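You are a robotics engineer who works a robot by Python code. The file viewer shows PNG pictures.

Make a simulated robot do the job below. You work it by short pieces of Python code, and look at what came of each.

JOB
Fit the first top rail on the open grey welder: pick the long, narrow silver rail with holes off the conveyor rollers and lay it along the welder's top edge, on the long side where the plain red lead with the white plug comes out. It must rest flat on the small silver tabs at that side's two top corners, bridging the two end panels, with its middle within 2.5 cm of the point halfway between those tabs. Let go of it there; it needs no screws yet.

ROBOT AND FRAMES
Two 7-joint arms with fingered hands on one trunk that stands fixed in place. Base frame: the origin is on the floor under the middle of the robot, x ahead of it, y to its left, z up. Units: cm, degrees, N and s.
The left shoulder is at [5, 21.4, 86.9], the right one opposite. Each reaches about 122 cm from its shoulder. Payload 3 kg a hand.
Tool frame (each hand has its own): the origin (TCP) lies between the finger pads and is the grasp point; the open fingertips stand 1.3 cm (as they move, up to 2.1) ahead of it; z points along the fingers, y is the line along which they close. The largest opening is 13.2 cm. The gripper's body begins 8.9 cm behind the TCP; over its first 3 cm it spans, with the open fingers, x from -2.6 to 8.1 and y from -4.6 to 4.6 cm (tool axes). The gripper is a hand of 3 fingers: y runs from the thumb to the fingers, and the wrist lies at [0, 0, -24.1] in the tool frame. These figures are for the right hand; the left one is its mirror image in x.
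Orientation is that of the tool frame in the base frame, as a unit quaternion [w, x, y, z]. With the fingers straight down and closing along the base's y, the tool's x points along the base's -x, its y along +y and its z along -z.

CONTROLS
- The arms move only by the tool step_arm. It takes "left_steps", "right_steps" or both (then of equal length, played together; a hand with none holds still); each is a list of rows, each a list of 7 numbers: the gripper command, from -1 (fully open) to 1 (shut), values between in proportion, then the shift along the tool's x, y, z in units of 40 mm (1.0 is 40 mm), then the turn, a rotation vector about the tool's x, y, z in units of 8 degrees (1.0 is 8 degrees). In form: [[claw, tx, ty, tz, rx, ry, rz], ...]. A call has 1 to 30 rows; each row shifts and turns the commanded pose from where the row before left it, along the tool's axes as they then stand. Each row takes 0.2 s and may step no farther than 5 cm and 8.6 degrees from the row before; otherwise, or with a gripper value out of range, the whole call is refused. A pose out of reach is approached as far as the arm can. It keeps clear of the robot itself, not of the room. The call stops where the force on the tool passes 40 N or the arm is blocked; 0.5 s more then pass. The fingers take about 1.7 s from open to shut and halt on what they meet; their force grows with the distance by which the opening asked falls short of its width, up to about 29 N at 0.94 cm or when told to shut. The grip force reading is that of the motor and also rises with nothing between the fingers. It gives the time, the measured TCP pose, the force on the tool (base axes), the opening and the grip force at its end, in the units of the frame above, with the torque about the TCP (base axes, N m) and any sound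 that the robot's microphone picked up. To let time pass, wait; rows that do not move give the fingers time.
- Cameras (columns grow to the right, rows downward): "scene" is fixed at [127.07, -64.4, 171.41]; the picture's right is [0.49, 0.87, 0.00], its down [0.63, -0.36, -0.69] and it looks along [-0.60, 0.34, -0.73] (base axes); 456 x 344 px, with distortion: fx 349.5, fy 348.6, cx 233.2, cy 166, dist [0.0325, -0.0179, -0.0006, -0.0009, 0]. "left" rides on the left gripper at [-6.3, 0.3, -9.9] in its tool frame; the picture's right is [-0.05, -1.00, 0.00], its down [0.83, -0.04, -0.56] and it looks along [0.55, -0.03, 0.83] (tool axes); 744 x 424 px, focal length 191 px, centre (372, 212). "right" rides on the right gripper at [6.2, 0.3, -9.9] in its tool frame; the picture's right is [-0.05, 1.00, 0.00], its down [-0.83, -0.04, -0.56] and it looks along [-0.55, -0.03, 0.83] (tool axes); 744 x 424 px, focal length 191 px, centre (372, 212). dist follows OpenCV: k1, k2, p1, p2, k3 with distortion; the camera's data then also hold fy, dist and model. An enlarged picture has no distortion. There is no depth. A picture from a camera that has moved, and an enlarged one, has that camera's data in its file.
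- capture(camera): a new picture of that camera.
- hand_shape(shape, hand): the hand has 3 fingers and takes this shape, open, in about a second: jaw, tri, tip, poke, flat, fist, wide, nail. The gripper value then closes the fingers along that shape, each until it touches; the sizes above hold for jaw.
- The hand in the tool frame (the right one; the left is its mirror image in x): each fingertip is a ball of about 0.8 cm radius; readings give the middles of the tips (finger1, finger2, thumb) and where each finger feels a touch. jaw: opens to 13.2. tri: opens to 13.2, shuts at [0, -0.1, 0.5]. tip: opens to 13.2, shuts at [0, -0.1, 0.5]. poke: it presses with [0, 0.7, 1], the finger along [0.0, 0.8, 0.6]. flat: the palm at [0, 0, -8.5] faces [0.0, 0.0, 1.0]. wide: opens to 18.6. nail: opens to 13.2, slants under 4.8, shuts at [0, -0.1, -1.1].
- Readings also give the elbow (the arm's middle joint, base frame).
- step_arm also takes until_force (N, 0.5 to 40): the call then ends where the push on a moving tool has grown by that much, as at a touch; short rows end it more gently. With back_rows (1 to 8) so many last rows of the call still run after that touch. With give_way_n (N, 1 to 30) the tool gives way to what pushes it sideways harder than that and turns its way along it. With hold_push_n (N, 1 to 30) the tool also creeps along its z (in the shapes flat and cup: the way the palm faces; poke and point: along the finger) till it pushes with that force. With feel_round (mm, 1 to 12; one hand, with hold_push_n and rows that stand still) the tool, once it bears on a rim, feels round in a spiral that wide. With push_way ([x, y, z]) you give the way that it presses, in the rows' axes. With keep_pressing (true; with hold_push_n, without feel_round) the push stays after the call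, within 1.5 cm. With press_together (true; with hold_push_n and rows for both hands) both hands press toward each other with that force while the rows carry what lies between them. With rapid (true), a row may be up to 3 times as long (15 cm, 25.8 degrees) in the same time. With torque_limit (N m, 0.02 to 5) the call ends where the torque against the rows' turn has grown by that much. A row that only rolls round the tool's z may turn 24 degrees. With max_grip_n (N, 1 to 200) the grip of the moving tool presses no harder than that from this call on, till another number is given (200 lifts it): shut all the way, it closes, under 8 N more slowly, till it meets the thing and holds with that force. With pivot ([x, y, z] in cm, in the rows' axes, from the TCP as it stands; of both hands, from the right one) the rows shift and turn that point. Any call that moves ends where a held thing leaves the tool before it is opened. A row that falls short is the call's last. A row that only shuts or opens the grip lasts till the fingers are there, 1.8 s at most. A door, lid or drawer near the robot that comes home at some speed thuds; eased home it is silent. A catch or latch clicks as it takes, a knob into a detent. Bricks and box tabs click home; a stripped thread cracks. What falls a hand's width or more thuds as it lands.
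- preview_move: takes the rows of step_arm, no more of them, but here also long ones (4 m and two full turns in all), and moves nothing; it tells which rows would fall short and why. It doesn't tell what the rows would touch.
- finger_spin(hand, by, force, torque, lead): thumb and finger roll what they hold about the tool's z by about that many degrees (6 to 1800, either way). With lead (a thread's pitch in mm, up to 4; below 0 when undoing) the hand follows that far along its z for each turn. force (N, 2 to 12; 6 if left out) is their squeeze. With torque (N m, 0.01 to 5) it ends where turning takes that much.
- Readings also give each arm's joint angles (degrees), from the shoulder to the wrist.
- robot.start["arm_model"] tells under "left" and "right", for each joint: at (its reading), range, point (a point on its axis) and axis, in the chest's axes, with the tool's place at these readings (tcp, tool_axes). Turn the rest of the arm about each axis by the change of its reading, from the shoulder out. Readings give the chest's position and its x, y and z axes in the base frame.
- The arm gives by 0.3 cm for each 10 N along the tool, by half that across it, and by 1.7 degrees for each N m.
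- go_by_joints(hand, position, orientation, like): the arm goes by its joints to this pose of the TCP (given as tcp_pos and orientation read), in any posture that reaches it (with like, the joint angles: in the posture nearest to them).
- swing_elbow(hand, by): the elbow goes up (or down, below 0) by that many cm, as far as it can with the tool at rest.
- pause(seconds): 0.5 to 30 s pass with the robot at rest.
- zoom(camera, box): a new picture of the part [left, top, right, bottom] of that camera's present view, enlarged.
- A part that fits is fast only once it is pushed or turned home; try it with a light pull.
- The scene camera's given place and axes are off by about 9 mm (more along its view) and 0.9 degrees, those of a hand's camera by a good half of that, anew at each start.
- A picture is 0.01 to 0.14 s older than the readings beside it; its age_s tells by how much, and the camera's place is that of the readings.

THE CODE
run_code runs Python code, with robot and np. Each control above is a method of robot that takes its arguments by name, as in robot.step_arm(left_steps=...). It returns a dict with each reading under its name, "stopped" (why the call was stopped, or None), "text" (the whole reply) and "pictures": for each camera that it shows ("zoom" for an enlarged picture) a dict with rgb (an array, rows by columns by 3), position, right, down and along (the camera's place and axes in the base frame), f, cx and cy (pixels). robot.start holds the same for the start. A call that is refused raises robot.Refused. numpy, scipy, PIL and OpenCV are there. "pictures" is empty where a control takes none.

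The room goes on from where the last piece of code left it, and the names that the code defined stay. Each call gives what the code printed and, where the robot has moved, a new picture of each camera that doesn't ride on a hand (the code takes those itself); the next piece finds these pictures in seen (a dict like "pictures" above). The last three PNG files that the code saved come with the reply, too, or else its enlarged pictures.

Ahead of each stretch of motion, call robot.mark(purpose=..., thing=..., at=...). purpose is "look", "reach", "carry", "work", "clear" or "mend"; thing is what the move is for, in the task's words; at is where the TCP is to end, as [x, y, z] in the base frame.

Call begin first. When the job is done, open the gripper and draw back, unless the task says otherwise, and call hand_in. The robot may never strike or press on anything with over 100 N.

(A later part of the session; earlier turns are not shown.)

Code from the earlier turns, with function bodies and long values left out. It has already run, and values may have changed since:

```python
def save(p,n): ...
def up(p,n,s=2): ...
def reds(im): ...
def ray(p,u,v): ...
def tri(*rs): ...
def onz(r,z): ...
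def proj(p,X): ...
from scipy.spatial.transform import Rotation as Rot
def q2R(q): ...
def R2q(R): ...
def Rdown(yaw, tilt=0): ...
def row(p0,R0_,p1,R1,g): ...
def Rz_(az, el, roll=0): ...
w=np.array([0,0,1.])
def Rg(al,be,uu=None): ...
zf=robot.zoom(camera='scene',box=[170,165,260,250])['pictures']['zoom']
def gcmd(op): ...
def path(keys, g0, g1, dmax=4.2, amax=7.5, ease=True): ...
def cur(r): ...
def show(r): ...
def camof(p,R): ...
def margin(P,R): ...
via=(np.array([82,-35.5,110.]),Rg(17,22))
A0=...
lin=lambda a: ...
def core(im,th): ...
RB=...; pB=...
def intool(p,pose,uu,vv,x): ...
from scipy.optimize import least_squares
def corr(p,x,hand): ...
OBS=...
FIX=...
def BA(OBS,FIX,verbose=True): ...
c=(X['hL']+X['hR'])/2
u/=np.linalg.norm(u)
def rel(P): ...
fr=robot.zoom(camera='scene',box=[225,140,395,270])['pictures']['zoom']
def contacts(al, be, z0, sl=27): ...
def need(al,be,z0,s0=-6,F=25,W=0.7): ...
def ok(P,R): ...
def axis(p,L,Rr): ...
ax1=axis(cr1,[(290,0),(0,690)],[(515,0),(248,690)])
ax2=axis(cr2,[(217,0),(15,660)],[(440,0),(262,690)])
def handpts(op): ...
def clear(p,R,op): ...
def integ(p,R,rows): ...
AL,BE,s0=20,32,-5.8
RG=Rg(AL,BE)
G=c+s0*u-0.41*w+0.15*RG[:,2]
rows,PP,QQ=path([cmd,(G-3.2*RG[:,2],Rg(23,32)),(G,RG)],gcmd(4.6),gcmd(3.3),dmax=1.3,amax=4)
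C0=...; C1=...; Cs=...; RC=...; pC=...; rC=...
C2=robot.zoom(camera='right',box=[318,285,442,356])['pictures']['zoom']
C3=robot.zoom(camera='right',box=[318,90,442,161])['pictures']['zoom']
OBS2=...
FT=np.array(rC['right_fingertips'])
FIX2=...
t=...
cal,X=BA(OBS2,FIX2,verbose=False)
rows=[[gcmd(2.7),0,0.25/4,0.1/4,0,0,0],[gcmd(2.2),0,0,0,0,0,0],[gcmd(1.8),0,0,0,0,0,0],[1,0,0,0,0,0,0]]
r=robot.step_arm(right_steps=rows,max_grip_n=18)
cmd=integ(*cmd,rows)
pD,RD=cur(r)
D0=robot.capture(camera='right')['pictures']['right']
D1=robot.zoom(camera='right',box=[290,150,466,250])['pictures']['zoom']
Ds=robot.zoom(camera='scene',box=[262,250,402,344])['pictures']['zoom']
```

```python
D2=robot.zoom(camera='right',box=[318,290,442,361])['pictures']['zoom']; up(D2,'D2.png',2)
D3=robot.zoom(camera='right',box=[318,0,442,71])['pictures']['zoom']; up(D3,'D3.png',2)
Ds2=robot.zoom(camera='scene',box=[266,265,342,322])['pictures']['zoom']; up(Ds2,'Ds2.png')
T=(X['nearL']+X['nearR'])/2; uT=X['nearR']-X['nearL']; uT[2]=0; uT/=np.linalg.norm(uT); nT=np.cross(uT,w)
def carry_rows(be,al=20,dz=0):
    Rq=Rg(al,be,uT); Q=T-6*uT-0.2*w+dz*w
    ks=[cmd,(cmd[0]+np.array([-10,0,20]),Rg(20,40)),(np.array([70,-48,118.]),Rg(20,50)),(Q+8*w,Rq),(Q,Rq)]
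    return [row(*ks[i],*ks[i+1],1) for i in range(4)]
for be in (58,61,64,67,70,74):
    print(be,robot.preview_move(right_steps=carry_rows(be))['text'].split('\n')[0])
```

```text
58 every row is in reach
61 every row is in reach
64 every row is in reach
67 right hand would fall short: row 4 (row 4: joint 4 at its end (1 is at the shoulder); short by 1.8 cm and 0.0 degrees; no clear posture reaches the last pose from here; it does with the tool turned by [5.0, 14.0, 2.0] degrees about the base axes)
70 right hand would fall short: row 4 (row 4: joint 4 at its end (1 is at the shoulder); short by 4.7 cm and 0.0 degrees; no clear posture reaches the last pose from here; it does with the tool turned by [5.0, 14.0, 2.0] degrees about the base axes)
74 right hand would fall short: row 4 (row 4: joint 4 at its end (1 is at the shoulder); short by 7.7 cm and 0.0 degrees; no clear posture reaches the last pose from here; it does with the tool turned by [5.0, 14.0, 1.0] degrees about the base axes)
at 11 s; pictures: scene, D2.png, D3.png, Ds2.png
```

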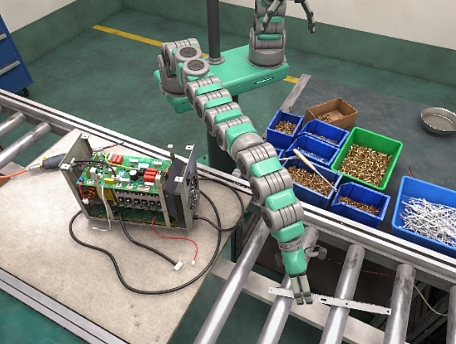

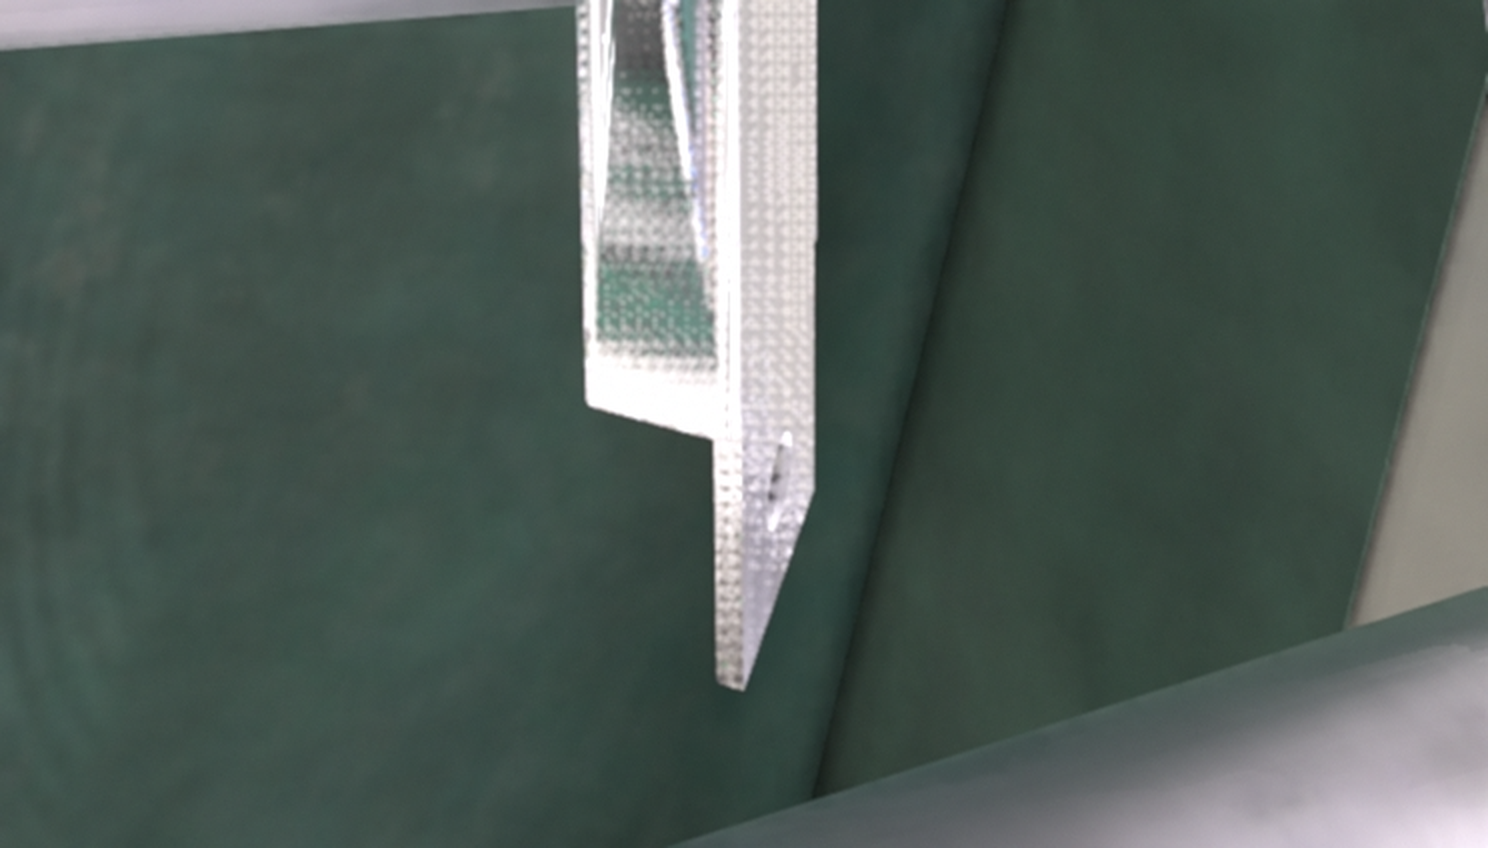

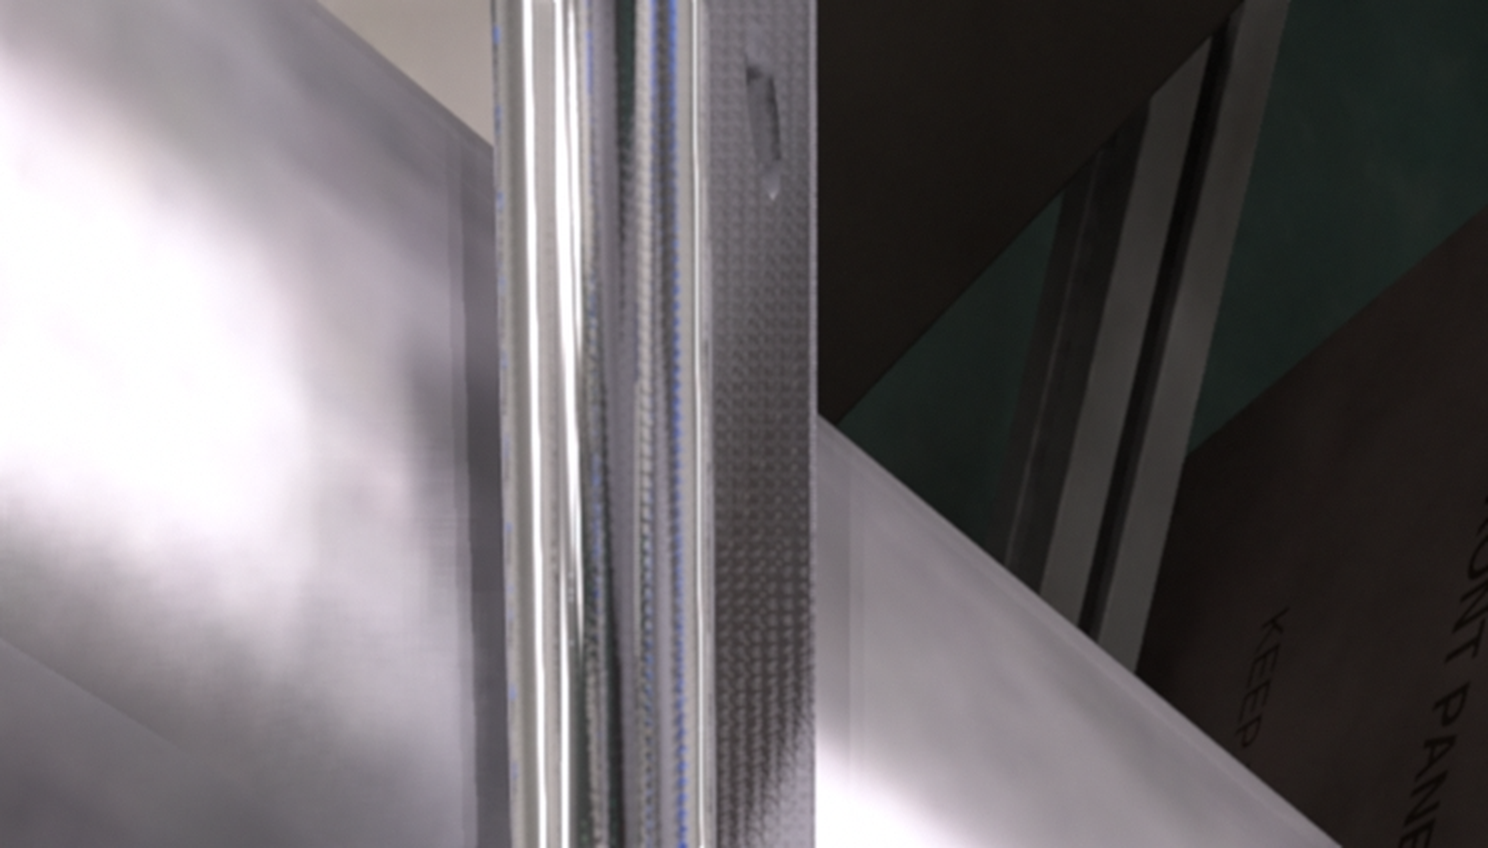

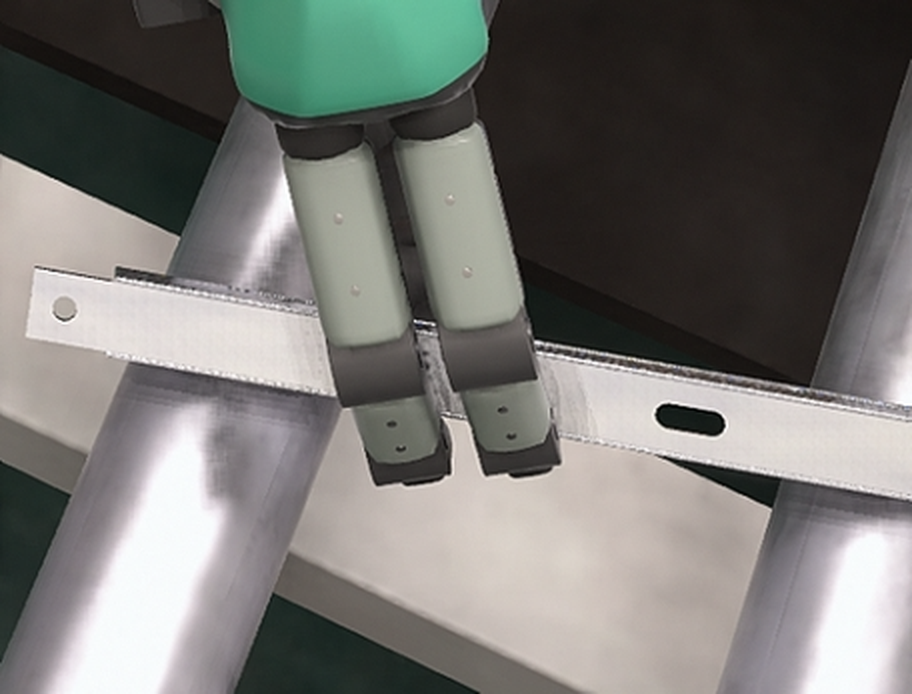

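```python
c=(X['hL']+X['hR'])/2; u=X['hR']-X['hL']; u[2]=0; u/=np.linalg.norm(u); n=np.cross(u,w)
M={k:rel(X[k])*[1,0,0] for k in ('hL','slot','h2','hR')}; print(M)
cC2=corr(C2,cal,1)
for nm,a,b in [('endN',729,623),('endF',925,514),('flN',703,382),('flF',931,272)]: print(nm,rel(onz(ray(cC2,a/2,b/2),c[2])))
o,d=ray(cC2,627/2,292/2); t=(-13.57-(o-c)@u)/(d@u); print('flange bottom',rel(o+t*d))
o,d=ray(cC2,714/2,603/2); t=(-15.35-(o-c)@u)/(d@u); print('web bottom',rel(o+t*d))
M.update(endN=[-15.35,-.75,0],endF=[-15.35,.75,0],flb=[-13.57,-.85,-.82],webb=[-15.35,-.75,-.15],endNR=[15.35,-.75,0],endFR=[15.35,.75,0])
def fitrail(obs,p0,B0_):
    # B: columns u,n,w (left-handed on purpose), returns origin and B
    def res(x):
        B=Rot.from_rotvec(x[3:]).as_matrix()@B0_
        return np.concatenate([(proj(corr(p,cal,h),p0+x[:3]+B@np.array(M[k]))*2-[a,b])/s for k,p,h,a,b,s in obs])
    s=least_squares(res,np.zeros(6)); x=s.x; print('cost',round(s.cost,1),res(x).round(1))
    return p0+x[:3],Rot.from_rotvec(x[3:]).as_matrix()@B0_
def angles(B): return dict(az=np.degrees(np.arctan2(B[1,0],B[0,0])),pitch=np.degrees(np.arcsin(B[2,0])),roll=np.degrees(np.arcsin(-B[2,1])))
obs=[('hL',Ds2,0,64,308,2),('slot',Ds2,0,691,419,2),('h2',Ds,0,552,421,2),('hR',Ds,0,819,469,2),('endN',Ds2,0,35,267,2),('endF',Ds2,0,26,338,2),
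('endN',D2,1,745,690,6),('endF',D2,1,815,490,6),('flb',D2,1,587,404,6),('hL',D2,1,780,480,8),('h2',D3,1,764,125,15)]
B0r=Rot.from_rotvec(u*np.radians(42)).as_matrix()@np.c_[u,n,w]
print(angles(B0r))
ro,RB_=fitrail(obs,c,B0r); print(ro,angles(RB_))
inh=(RD.T@(ro-pD),RD.T@RB_); print(inh)
```

```text
{'hL': array([-14.66,  -0.  ,   0.  ]), 'slot': array([-1.21,  0.  ,  0.  ]), 'h2': array([ 4.56,  0.  , -0.  ]), 'hR': array([14.66,  0.  ,  0.  ])}
endN [-15.4   -0.68   0.  ]
endF [-15.41   0.82   0.  ]
flN [-13.59  -0.79   0.  ]
flF [-13.62   0.9    0.  ]
flange bottom [-13.57  -0.81  -0.86]
web bottom [-15.35  -0.71  -0.13]
{'az': np.float64(52.205388841403916), 'pitch': np.float64(-1.342293689815924e-16), 'roll': np.float64(41.999999999999986)}
cost 5.9 [ 0.2  0.3 -1.1 -0.1 -0.6 -0.2 -0.1 -0.6  1.3  0.7  1.3 -0.1 -1.2 -0.1
 -0.2 -0.   1.4 -0.1 -0.3  1.3  0.6  0.6]
[106.57 -25.05  81.47] {'az': np.float64(50.20335788693654), 'pitch': np.float64(0.27651055213794473), 'roll': np.float64(38.12487263784403)}
(array([5.77, 0.62, 1.32]), array([[ 0.93, -0.35,  0.1 ],
       [ 0.03,  0.35,  0.94],
       [ 0.36,  0.87, -0.33]]))
at 11 s; pictures: none, as the robot has not moved
```

```python
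def railB(az,roll,pitch=0):
    a,pt=np.radians([az,pitch]); uu=np.array([np.cos(a),np.sin(a),0]); nn=np.cross(uu,w)
    B=Rot.from_rotvec(uu*np.radians(roll)).as_matrix()@np.c_[uu,nn,w]
    return Rot.from_rotvec(nn*pt).as_matrix()@B
def toolfor(o,B):
    R=B@inh[1].T; return np.array(o)-R@inh[0],R
print(angles(railB(50,20,1)))
azT=np.degrees(np.arctan2(uT[1],uT[0]))
place=toolfor(T+0.15*w,railB(azT,6)); print(place)
k1=toolfor(ro+np.array([-0.5,0,3.0]),railB(50.3,37)); k2=toolfor(ro+np.array([-2.5,-0.3,8.0]),railB(50.5,34))
rows,PP,QQ=path([cmd,k1,k2],1,1,dmax=2.0)
t=robot.preview_move(right_steps=rows)['text']; print(len(rows),t)
if 'every row' in t:
    robot.mark(purpose='carry',thing='the long, narrow silver rail',at=[float(x) for x in place[0]])
    r=robot.step_arm(right_steps=rows); show(r); cmd=integ(*cmd,rows)
    pE,RE=cur(r)
    E0=robot.capture(camera='right')['pictures']['right']; up(E0,'E0.png')
    E2=robot.zoom(camera='right',box=[318,290,442,361])['pictures']['zoom']; up(E2,'E2.png',2)
    Es=robot.zoom(camera='scene',box=[255,235,405,344])['pictures']['zoom']; up(Es,'Es.png')
    for k in ('hL','slot','h2','hR'): print(k,proj(corr(Es,cal,0),pE+RE@(inh[0]+inh[1]@M[k]))*2)
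```

```text
{'az': np.float64(50.0), 'pitch': np.float64(0.9999999999999988), 'roll': np.float64(19.99682387318332)}
(array([ 49.08, -57.93, 105.13]), array([[ 0.31,  0.37,  0.88],
       [ 0.94, -0.25, -0.23],
       [ 0.13,  0.9 , -0.42]]))
6 every row is in reach
right fingertips at the last pose, as now bent (base frame): [[101.8, -29.5, 89.1], [100.5, -31.4, 88.3], [99.8, -29.5, 87.8]]
stopped None
time_s 12.9
right_tcp_pos [100.22, -30.05, 88.44]
right_orientation [0.198, 0.817, 0.464, 0.28]
right_ft_force [0.5, -0.1, -1.1]
right_moment [0.01, -0.02, -0.03]
right_opening 0.6
right_grasp_force 18.0
right_shape jaw
right_fingertips [[1.28, 0.99, 0.47], [-1.21, 0.41, 0.33], [-0.07, -0.49, 0.13]]
right_touch [[0.92, 0.47, 0.59], [-0.77, 0.78, -0.55], [0.03, -0.07, 0.04]]
right_joint angles [8.5, 24.1, -2.4, 6.4, 0.1, 13.9, 27.3]
right_elbow [57.85, -26.29, 116.03]
right joints allow a turn about the tool's z of [150.0, -210.0]
hL [ 71.16 225.6 ]
slot [403.38 280.52]
h2 [549.74 304.72]
hR [811.6  348.02]
at 13 s; pictures: scene, E0.png, E2.png, Es.png
```

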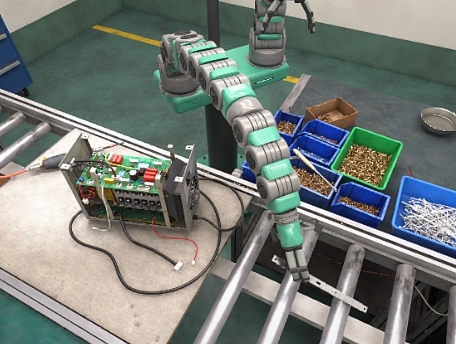

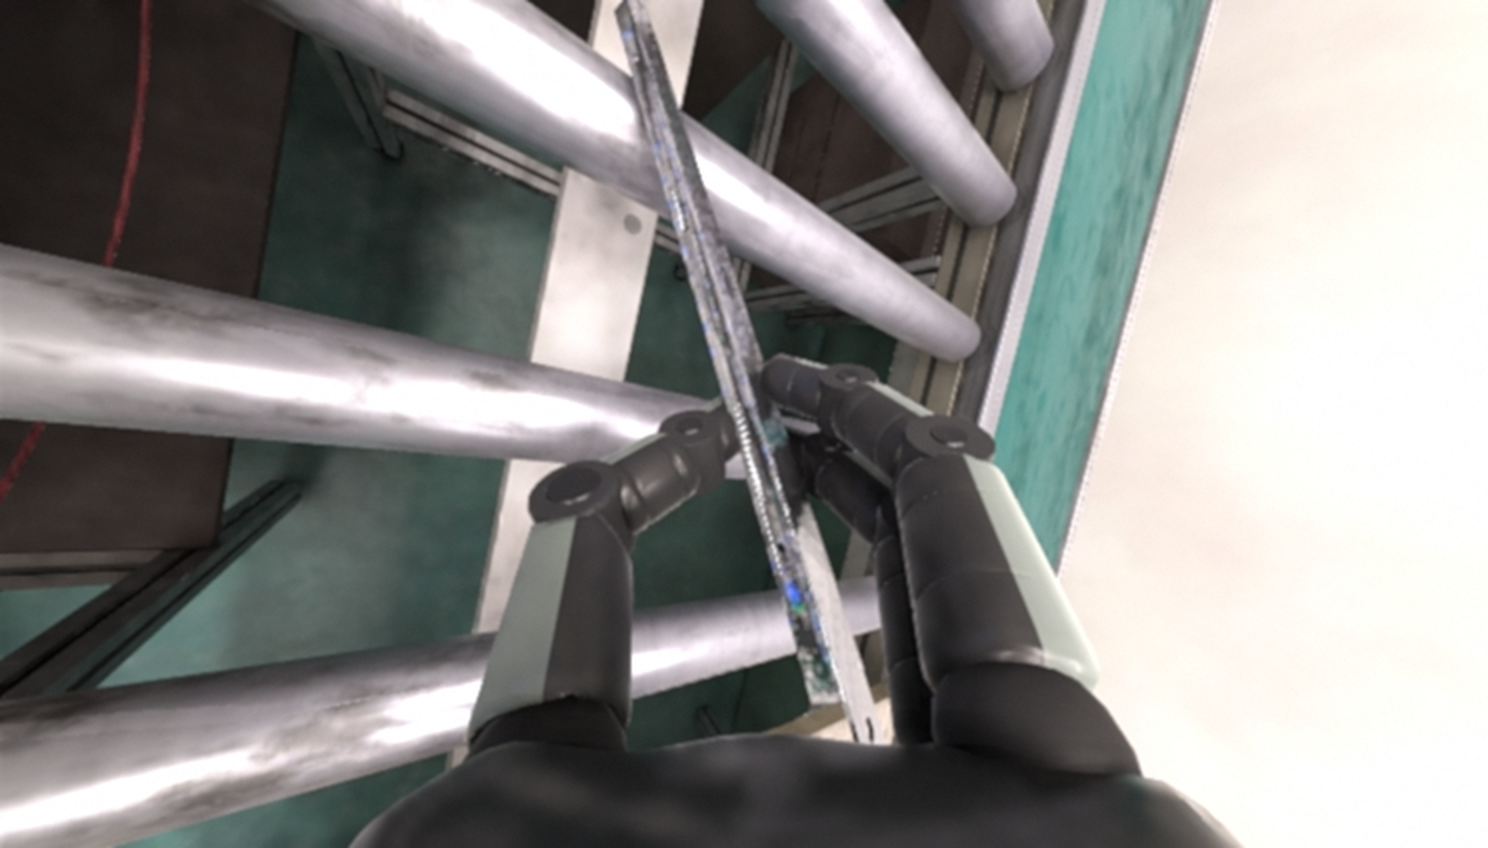

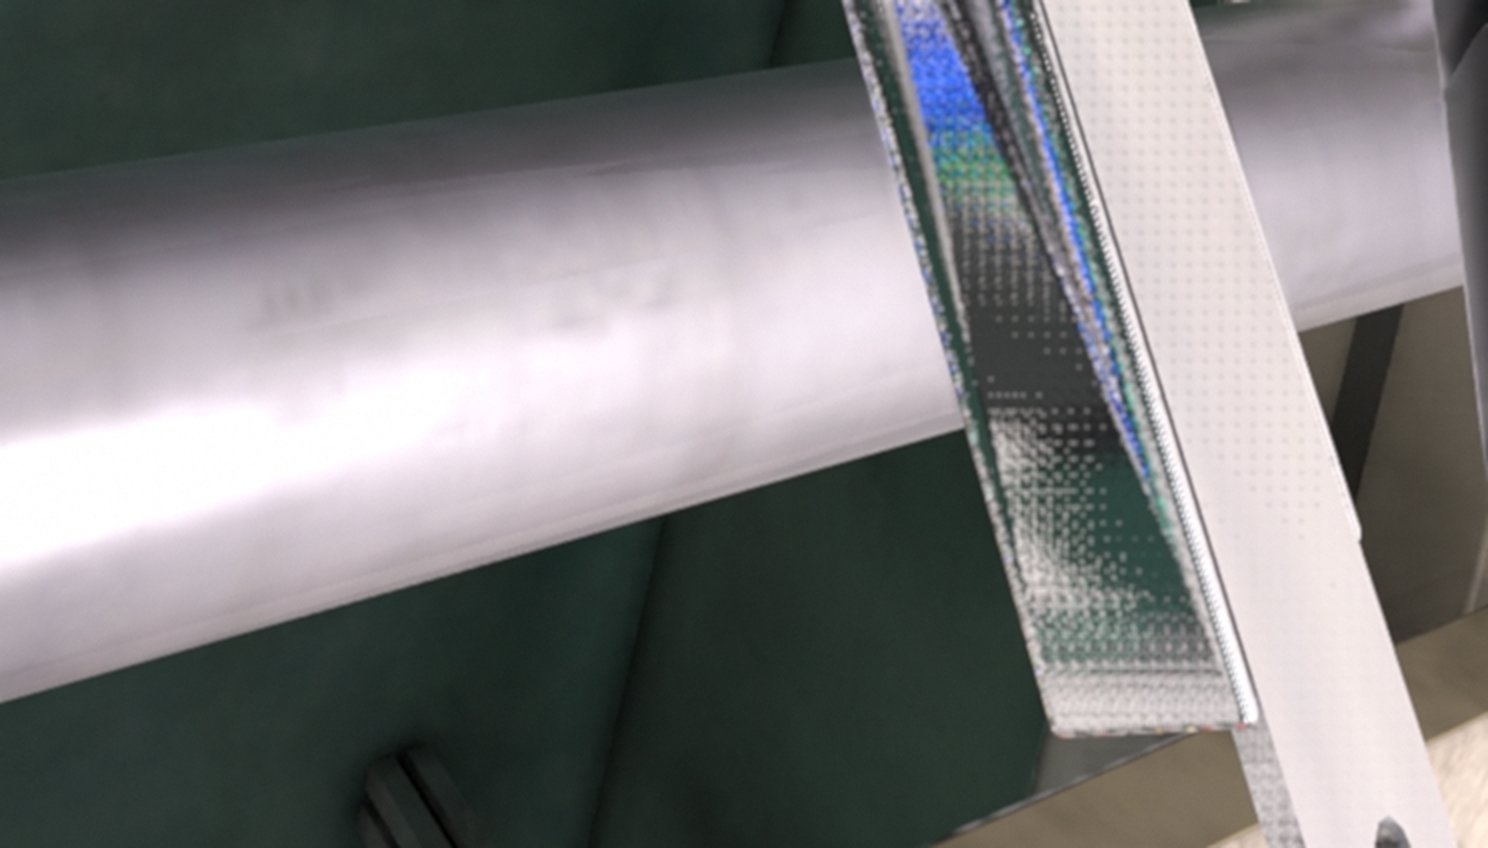

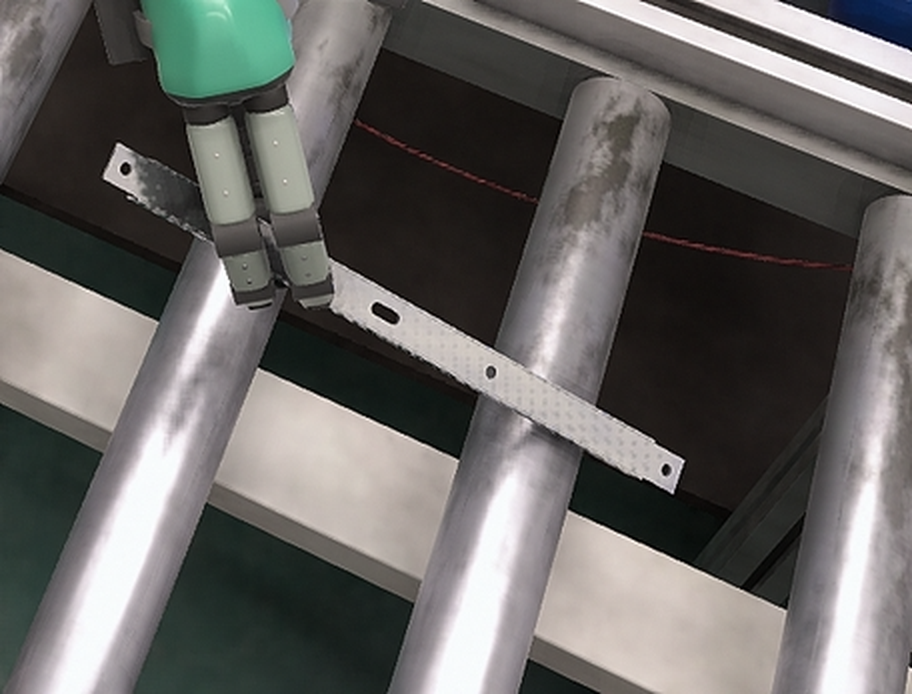

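```python
Es1=robot.zoom(camera='scene',box=[262,245,338,302])['pictures']['zoom']; up(Es1,'Es1.png')
E1=robot.zoom(camera='right',box=[300,150,476,260])['pictures']['zoom']; up(E1,'E1.png',2)
E3=robot.zoom(camera='right',box=[270,0,394,71])['pictures']['zoom']; up(E3,'E3.png',2)
obs=[('hL',Es,0,125,168,2),('slot',Es,0,385,313,2),('h2',Es,0,490,372,2),('hR',Es,0,666,469,2),('endN',Es,0,118,143,2),('endF',Es,0,102,179,2),('endNR',Es,0,684,458,2),('endFR',Es,0,674,493,2),
('flb',E2,1,1053,735,10),('hL',E0,1,870,728,4)]
roE,BE_=fitrail(obs,ro+[0,0,5],railB(50,20,-25)); print(roE,angles(BE_))
print(RE.T@(roE-pE),RE.T@BE_)
for s in (-15.35,-6,0,4,8,12,13.57,15.35):
    P=roE+BE_@np.array([s,0,-0.82]); q=rel(P); print(s,q,[round(np.linalg.norm(np.cross(q-a[0],a[1]))-2.4,2) for a in (ax1,ax2)])
```

```text
cost 1.6 [-0.3  0.3 -0.3 -0.2  0.  -0.4  0.5  0.1  0.   0.2  0.5 -0.2  0.   0.3
 -0.4 -0.2  0.2 -0.5 -0.5  1.1]
[103.76 -25.99  86.17] {'az': np.float64(47.206396426607114), 'pitch': np.float64(-31.81987784208864), 'roll': np.float64(21.158600244911927)}
[ 4.37 -1.03  3.75] [[ 0.64 -0.56  0.53]
 [-0.24  0.5   0.83]
 [ 0.73  0.65 -0.18]]
-15.35 [-15.84  -2.88  12.46] [np.float64(14.36), np.float64(22.81)]
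-6 [-7.93 -2.19  7.53] [np.float64(8.66), np.float64(13.71)]
0 [-2.85 -1.75  4.37] [np.float64(8.05), np.float64(7.96)]
4 [ 0.54 -1.45  2.26] [np.float64(9.39), np.float64(4.25)]
8 [ 3.92 -1.15  0.15] [np.float64(11.73), np.float64(1.09)]
12 [ 7.31 -0.86 -1.96] [np.float64(14.66), np.float64(0.9)]
13.57 [ 8.64 -0.74 -2.79] [np.float64(15.92), np.float64(1.94)]
15.35 [10.15 -0.61 -3.72] [np.float64(17.39), np.float64(3.4)]
at 13 s; pictures: Es1.png, E1.png, E3.png
```

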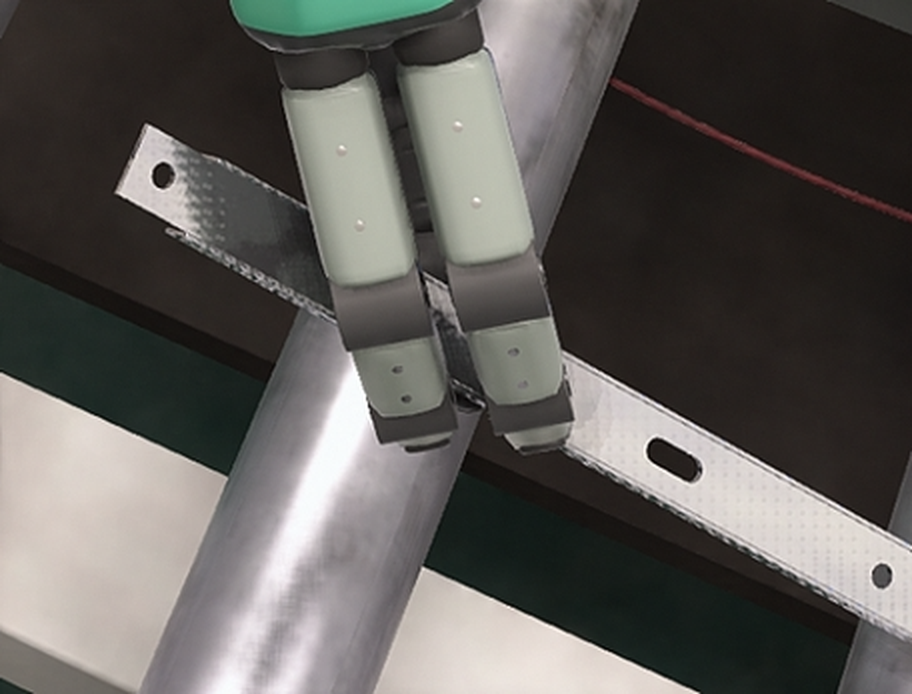

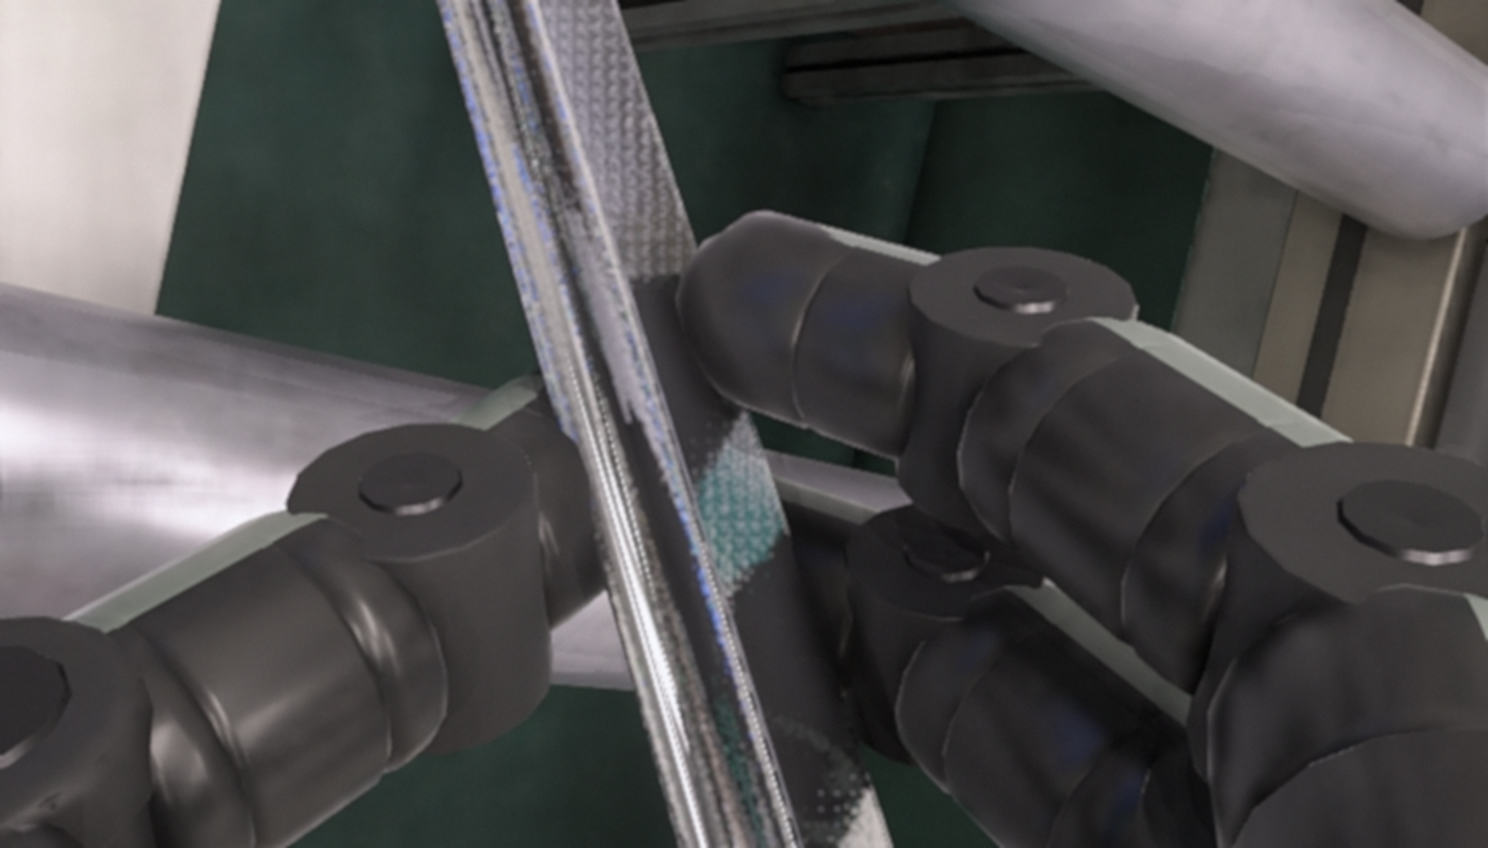

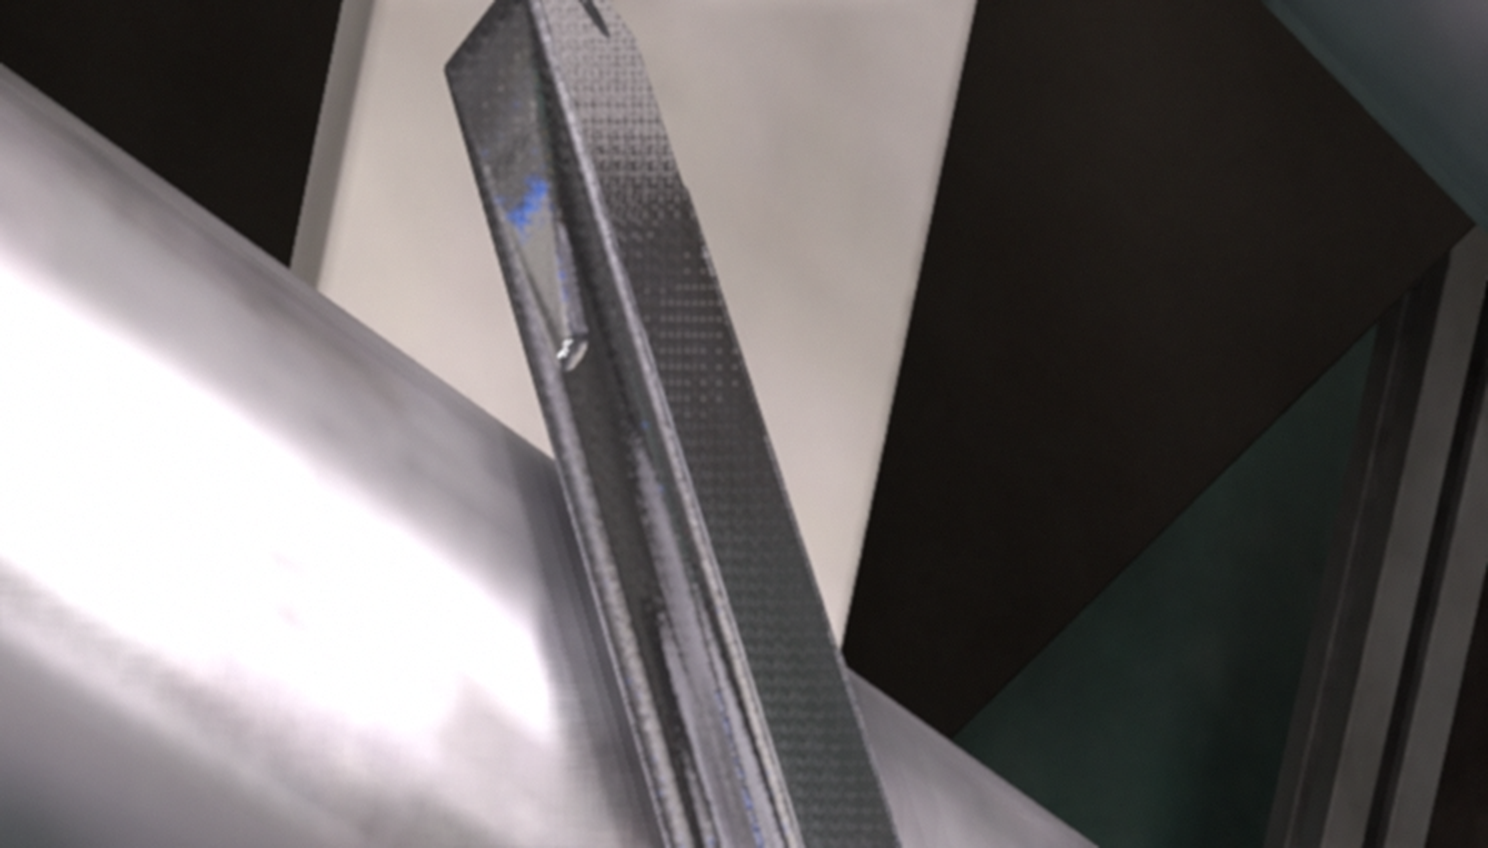

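```python
cfr=corr(fr,cal,0); cA0=corr(A0,cal,1); czf=corr(zf,cal,0)
dirR=-(ax1[1][0]*u+ax1[1][1]*n); print('dirR',dirR)
print('roller2 end',rel(onz(ray(cfr,465/2,490/2),78.5)),'roller1 end (A0)',rel(onz(ray(cA0,250,60),78)),'roller0 end',rel(onz(ray(cA0,238,143),78)))
P,e=tri(ray(cfr,202/2,111/2),ray(cA0,81,179)); print('spanner ring',P,rel(P),e)
P,e=tri(ray(cfr,245/2,188/2),ray(cA0,136,147)); print('bin corner',P,rel(P),e)
P,e=tri(ray(cfr,262/2,203/2),ray(cA0,134,141)); print('bin corner2',P,rel(P),e)
P,e=tri(ray(czf,620/2,147/2),ray(cA0,195,219)); print('screw in groove',P,rel(P),e)
def okc(P,R):
    t=robot.preview_move(right_steps=[row(*cmd,P,R,1)])['text'].split('\n')[0]
    return 'every row' in t
for d in (12,16,20):
    P=c+d*dirR-0.4*w; print(d,P)
    for az in (52,40):
        uu=np.array([np.cos(np.radians(az)),np.sin(np.radians(az)),0])
        print('  az',az,[(al,next((be for be in range(0,45,4) if okc(P,Rg(al,be,uu))),None)) for al in (0,8,16)])
```

```text
dirR [-0.56  0.83 -0.  ]
roller2 end [ -3.7  -21.88  -2.67] roller1 end (A0) [ -3.69 -22.5   -3.17] roller0 end [-16.9  -27.07  -3.17]
spanner ring [ 59.35 -15.4   85.82] [-21.34 -42.94   4.66] [0.05, 0.05]
bin corner [ 66.54 -16.7   86.25] [-17.96 -36.47   5.09] [0.23, 0.23]
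bin corner2 [ 65.89 -14.82  83.17] [-16.87 -38.13   2.  ] [0.14, 0.14]
screw in groove [ 60.75 -26.48  81.82] [-29.24 -35.05   0.66] [0.17, 0.17]
12 [ 99.62 -14.93  80.77]
  az 52 [(0, 44), (8, 32), (16, 24)]
  az 40 [(0, None), (8, 44), (16, 28)]
16 [ 97.38 -11.62  80.77]
  az 52 [(0, 40), (8, 28), (16, 20)]
  az 40 [(0, None), (8, 36), (16, 20)]
20 [95.13 -8.31 80.77]
  az 52 [(0, 32), (8, 24), (16, 16)]
  az 40 [(0, None), (8, 28), (16, 16)]
at 13 s; pictures: scene
```

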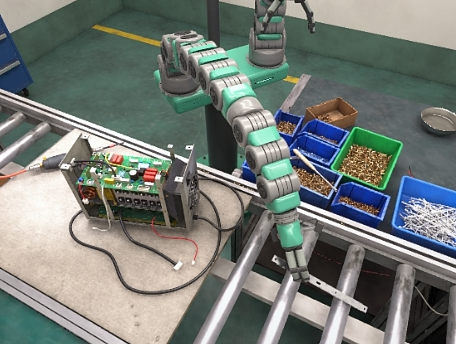

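```python
print('cmd',cmd[0],pE)
dirC=np.cross(dirR,w); print('conveyor dir',dirC)   # along the conveyor, away from the welder
A1p=c+ax1[0][0]*u  # point on roller 1's top line
def cv(P): d=np.array(P)-A1p; return np.array([d@dirC,d@dirR,P[2]])
print('pinch',cv(pE))
for a,b in [(220,180),(330,201),(440,217)]: print('board edge',cv(onz(ray(cA0,a,b),81.9)))
for a,b in [(240,143),(330,166),(420,185)]: print('roller0',cv(onz(ray(cA0,a,b),78)))
for a,b in [(232,60),(225,120),(219,175)]: print('frame inner',cv(onz(ray(cA0,a,b),82.3)))
tgt=A1p+2.0*dirC+5.0*dirR; tgt[2]=82.4; print(tgt)
rows,PP,QQ=path([cmd,(tgt,cmd[1])],1,1,dmax=1.0)
t=robot.preview_move(right_steps=rows)['text']; print(len(rows),t)
if 'every row' in t:
    robot.mark(purpose='mend',thing='the long, narrow silver rail',at=[float(x) for x in tgt])
    r=robot.step_arm(right_steps=rows,max_grip_n=10); show(r); cmd=integ(*cmd,rows)
    pF,RF=cur(r)
    F0=robot.capture(camera='right')['pictures']['right']; up(F0,'F0.png')
    F2=robot.zoom(camera='right',box=[318,290,442,361])['pictures']['zoom']; up(F2,'F2.png',2)
    Fs=robot.zoom(camera='scene',box=[255,235,405,344])['pictures']['zoom']; up(Fs,'Fs.png')
```

```text
cmd [100.43 -29.97  88.53] [100.22 -30.05  88.44]
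conveyor dir [ 0.83  0.56 -0.  ]
pinch [ 2.33  2.51 88.44]
board edge [-20.8   24.81  81.9 ]
board edge [-20.93   6.15  81.9 ]
board edge [-19.79 -23.42  81.9 ]
roller0 [-14.04  23.57  78.  ]
roller0 [-13.99   6.97  78.  ]
roller0 [-12.91 -17.09  78.  ]
frame inner [-2.52 24.85 82.3 ]
frame inner [-11.19  24.9   82.3 ]
frame inner [-19.94  24.9   82.3 ]
[ 98.55 -28.18  82.4 ]
8 every row is in reach
right fingertips at the last pose, as now bent (base frame): [[99.8, -27.6, 82.8], [98.4, -29.4, 82.0], [98.1, -27.9, 81.9]]
stopped None
time_s 14.9
right_tcp_pos [98.35, -28.22, 82.27]
right_orientation [0.197, 0.818, 0.463, 0.279]
right_ft_force [0.2, 0.1, 0.7]
right_moment [0.07, -0.09, -0.06]
right_opening 0.62
right_grasp_force 10.4
right_shape jaw
right_fingertips [[1.18, 1.21, 0.38], [-1.22, 0.87, 0.42], [-0.05, -0.93, 0.28]]
right_touch [[1.12, 0.55, 0.61], [-0.82, 0.61, -0.15], [0.05, -0.43, -0.2]]
right_joint angles [7.4, 23.7, -2.6, 9.9, -1.4, 9.8, 30.1]
right_elbow [57.56, -25.19, 114.31]
right joints allow a turn about the tool's z of [160.0, -210.0]
at 15 s; pictures: scene, F0.png, F2.png, Fs.png
```

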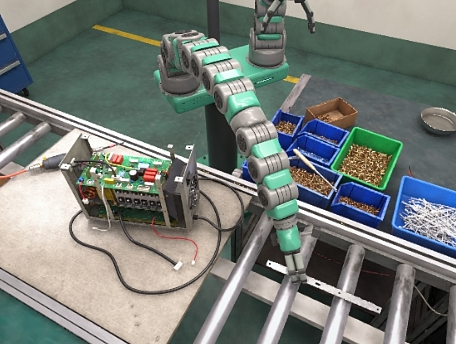

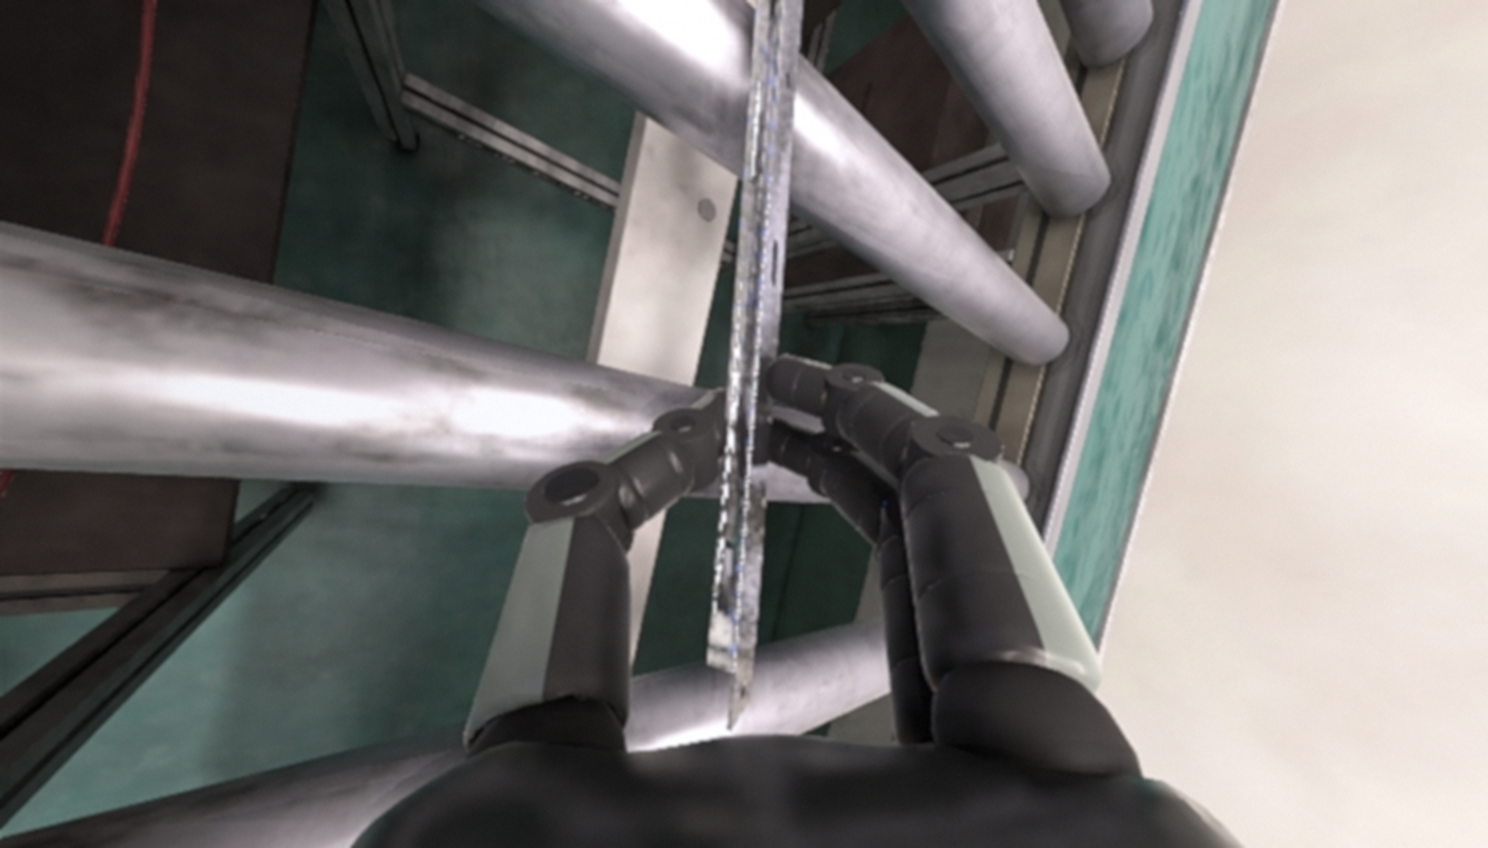

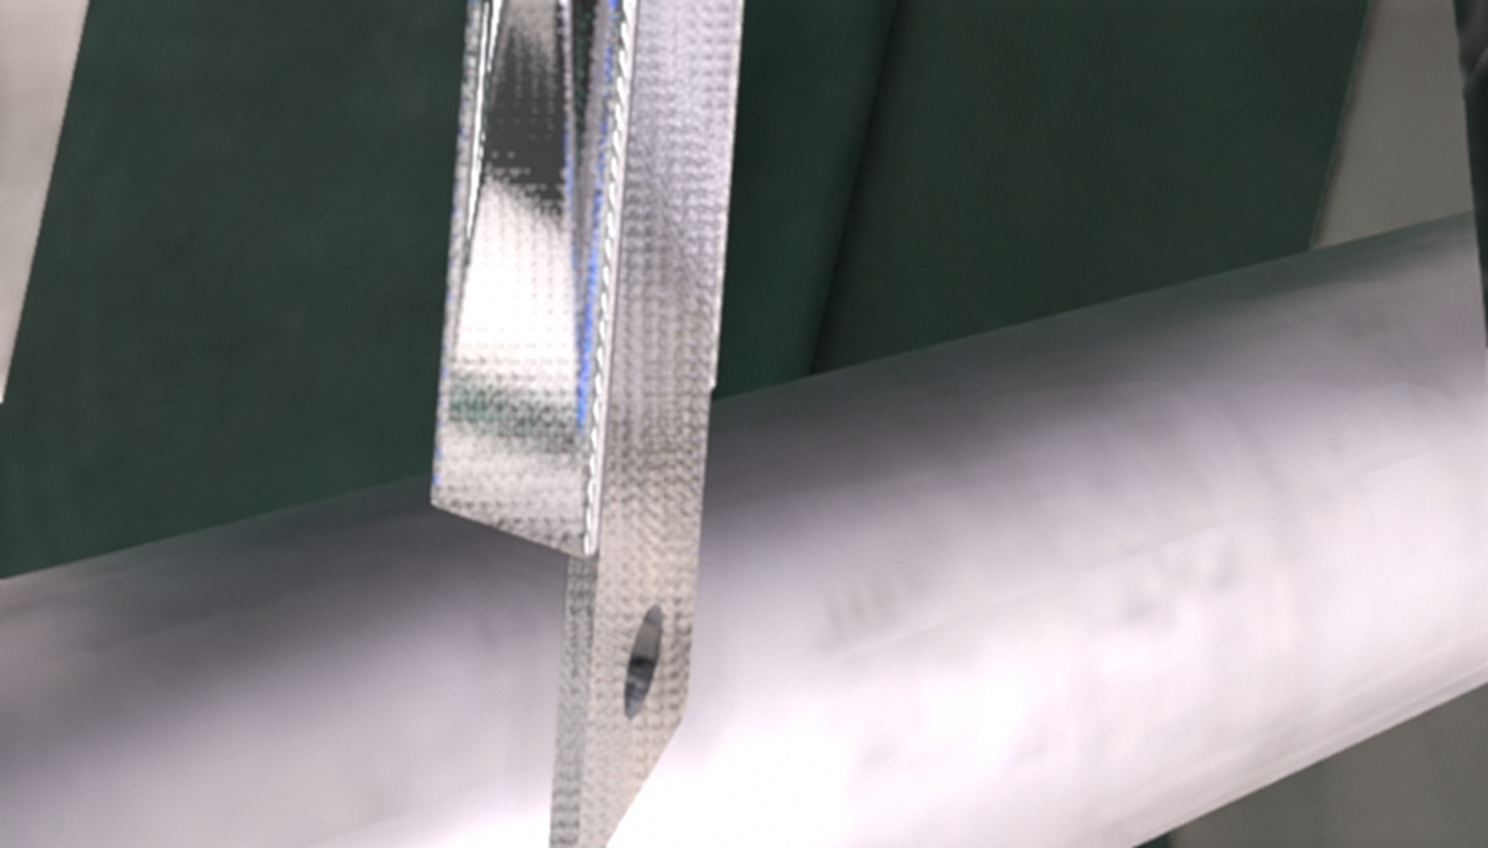

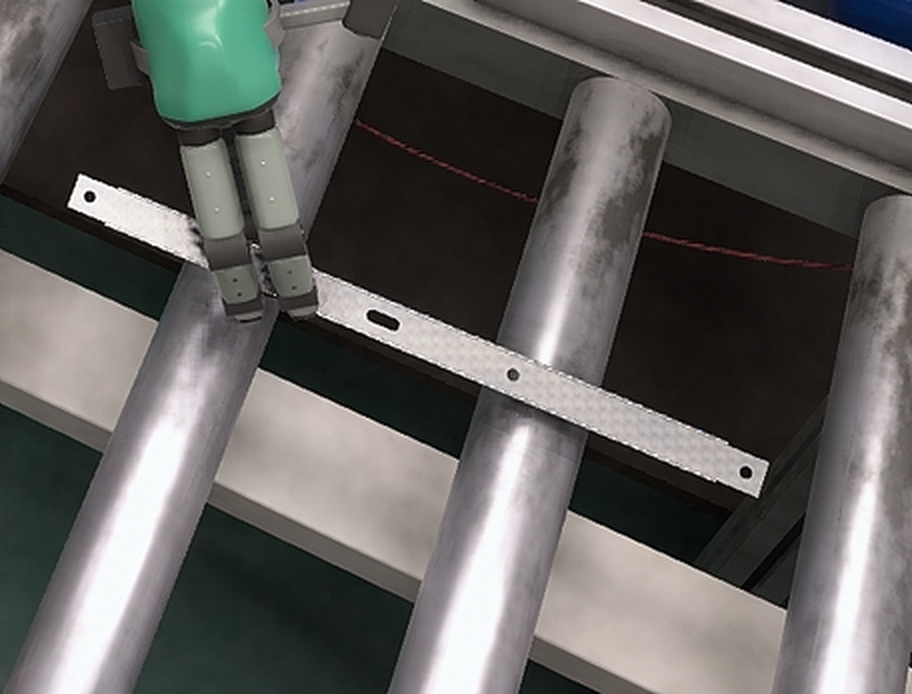

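```python
obs=[('hL',Fs,0,89.5,197,2),('slot',Fs,0,383,320,2),('h2',Fs,0,513,374.5,2),('hR',Fs,0,746,472,2),('endN',Fs,0,80,173,2),('endF',Fs,0,66,206,2),('endNR',Fs,0,770,461,2),('endFR',Fs,0,759,497,2),
('flb',F2,1,431,504,8),('hL',F2,1,643,661,8),('endF',F2,1,685,716,10),('slot',F0,1,775,260,4)]
roF,BF_=fitrail(obs,ro+[-4,1,1],railB(40,25,-6)); print(roF,angles(BF_),cv(roF))
inh=(RF.T@(roF-pF),RF.T@BF_); print(inh)
print('TCP in rail',BF_.T@(pF-roF))
for s in (-15.35,-6,0,4,8,12,13.57,15.35): print(s,cv(roF+BF_@np.array([s,0.85,-0.82])))
```

```text
cost 6.9 [ 0.  -0.6 -0.3 -0.6 -0.3 -0.5  0.5 -0.   0.5  0.2  1.4 -0.  -0.7  0.1
 -0.5 -0.3  1.2 -0.9 -0.8  0.9 -0.3 -0.8  1.   2. ]
[102.96 -24.29  82.32] {'az': np.float64(38.918362025502994), 'pitch': np.float64(-6.5044594656847865), 'roll': np.float64(29.41965872054906)} [ 7.83  5.74 82.32]
(array([5.34, 1.07, 2.65]), array([[ 0.83, -0.54,  0.12],
       [ 0.13,  0.39,  0.91],
       [ 0.54,  0.74, -0.39]]))
TCP in rail [-6.01  0.5  -0.56]
-15.35 [-7.47  4.13 82.93]
-6 [ 1.79  4.9  81.87]
0 [ 7.73  5.4  81.2 ]
4 [11.69  5.73 80.74]
8 [15.65  6.06 80.29]
12 [19.61  6.38 79.84]
13.57 [21.16  6.51 79.66]
15.35 [22.93  6.66 79.46]
at 15 s; pictures: none, as the robot has not moved
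```

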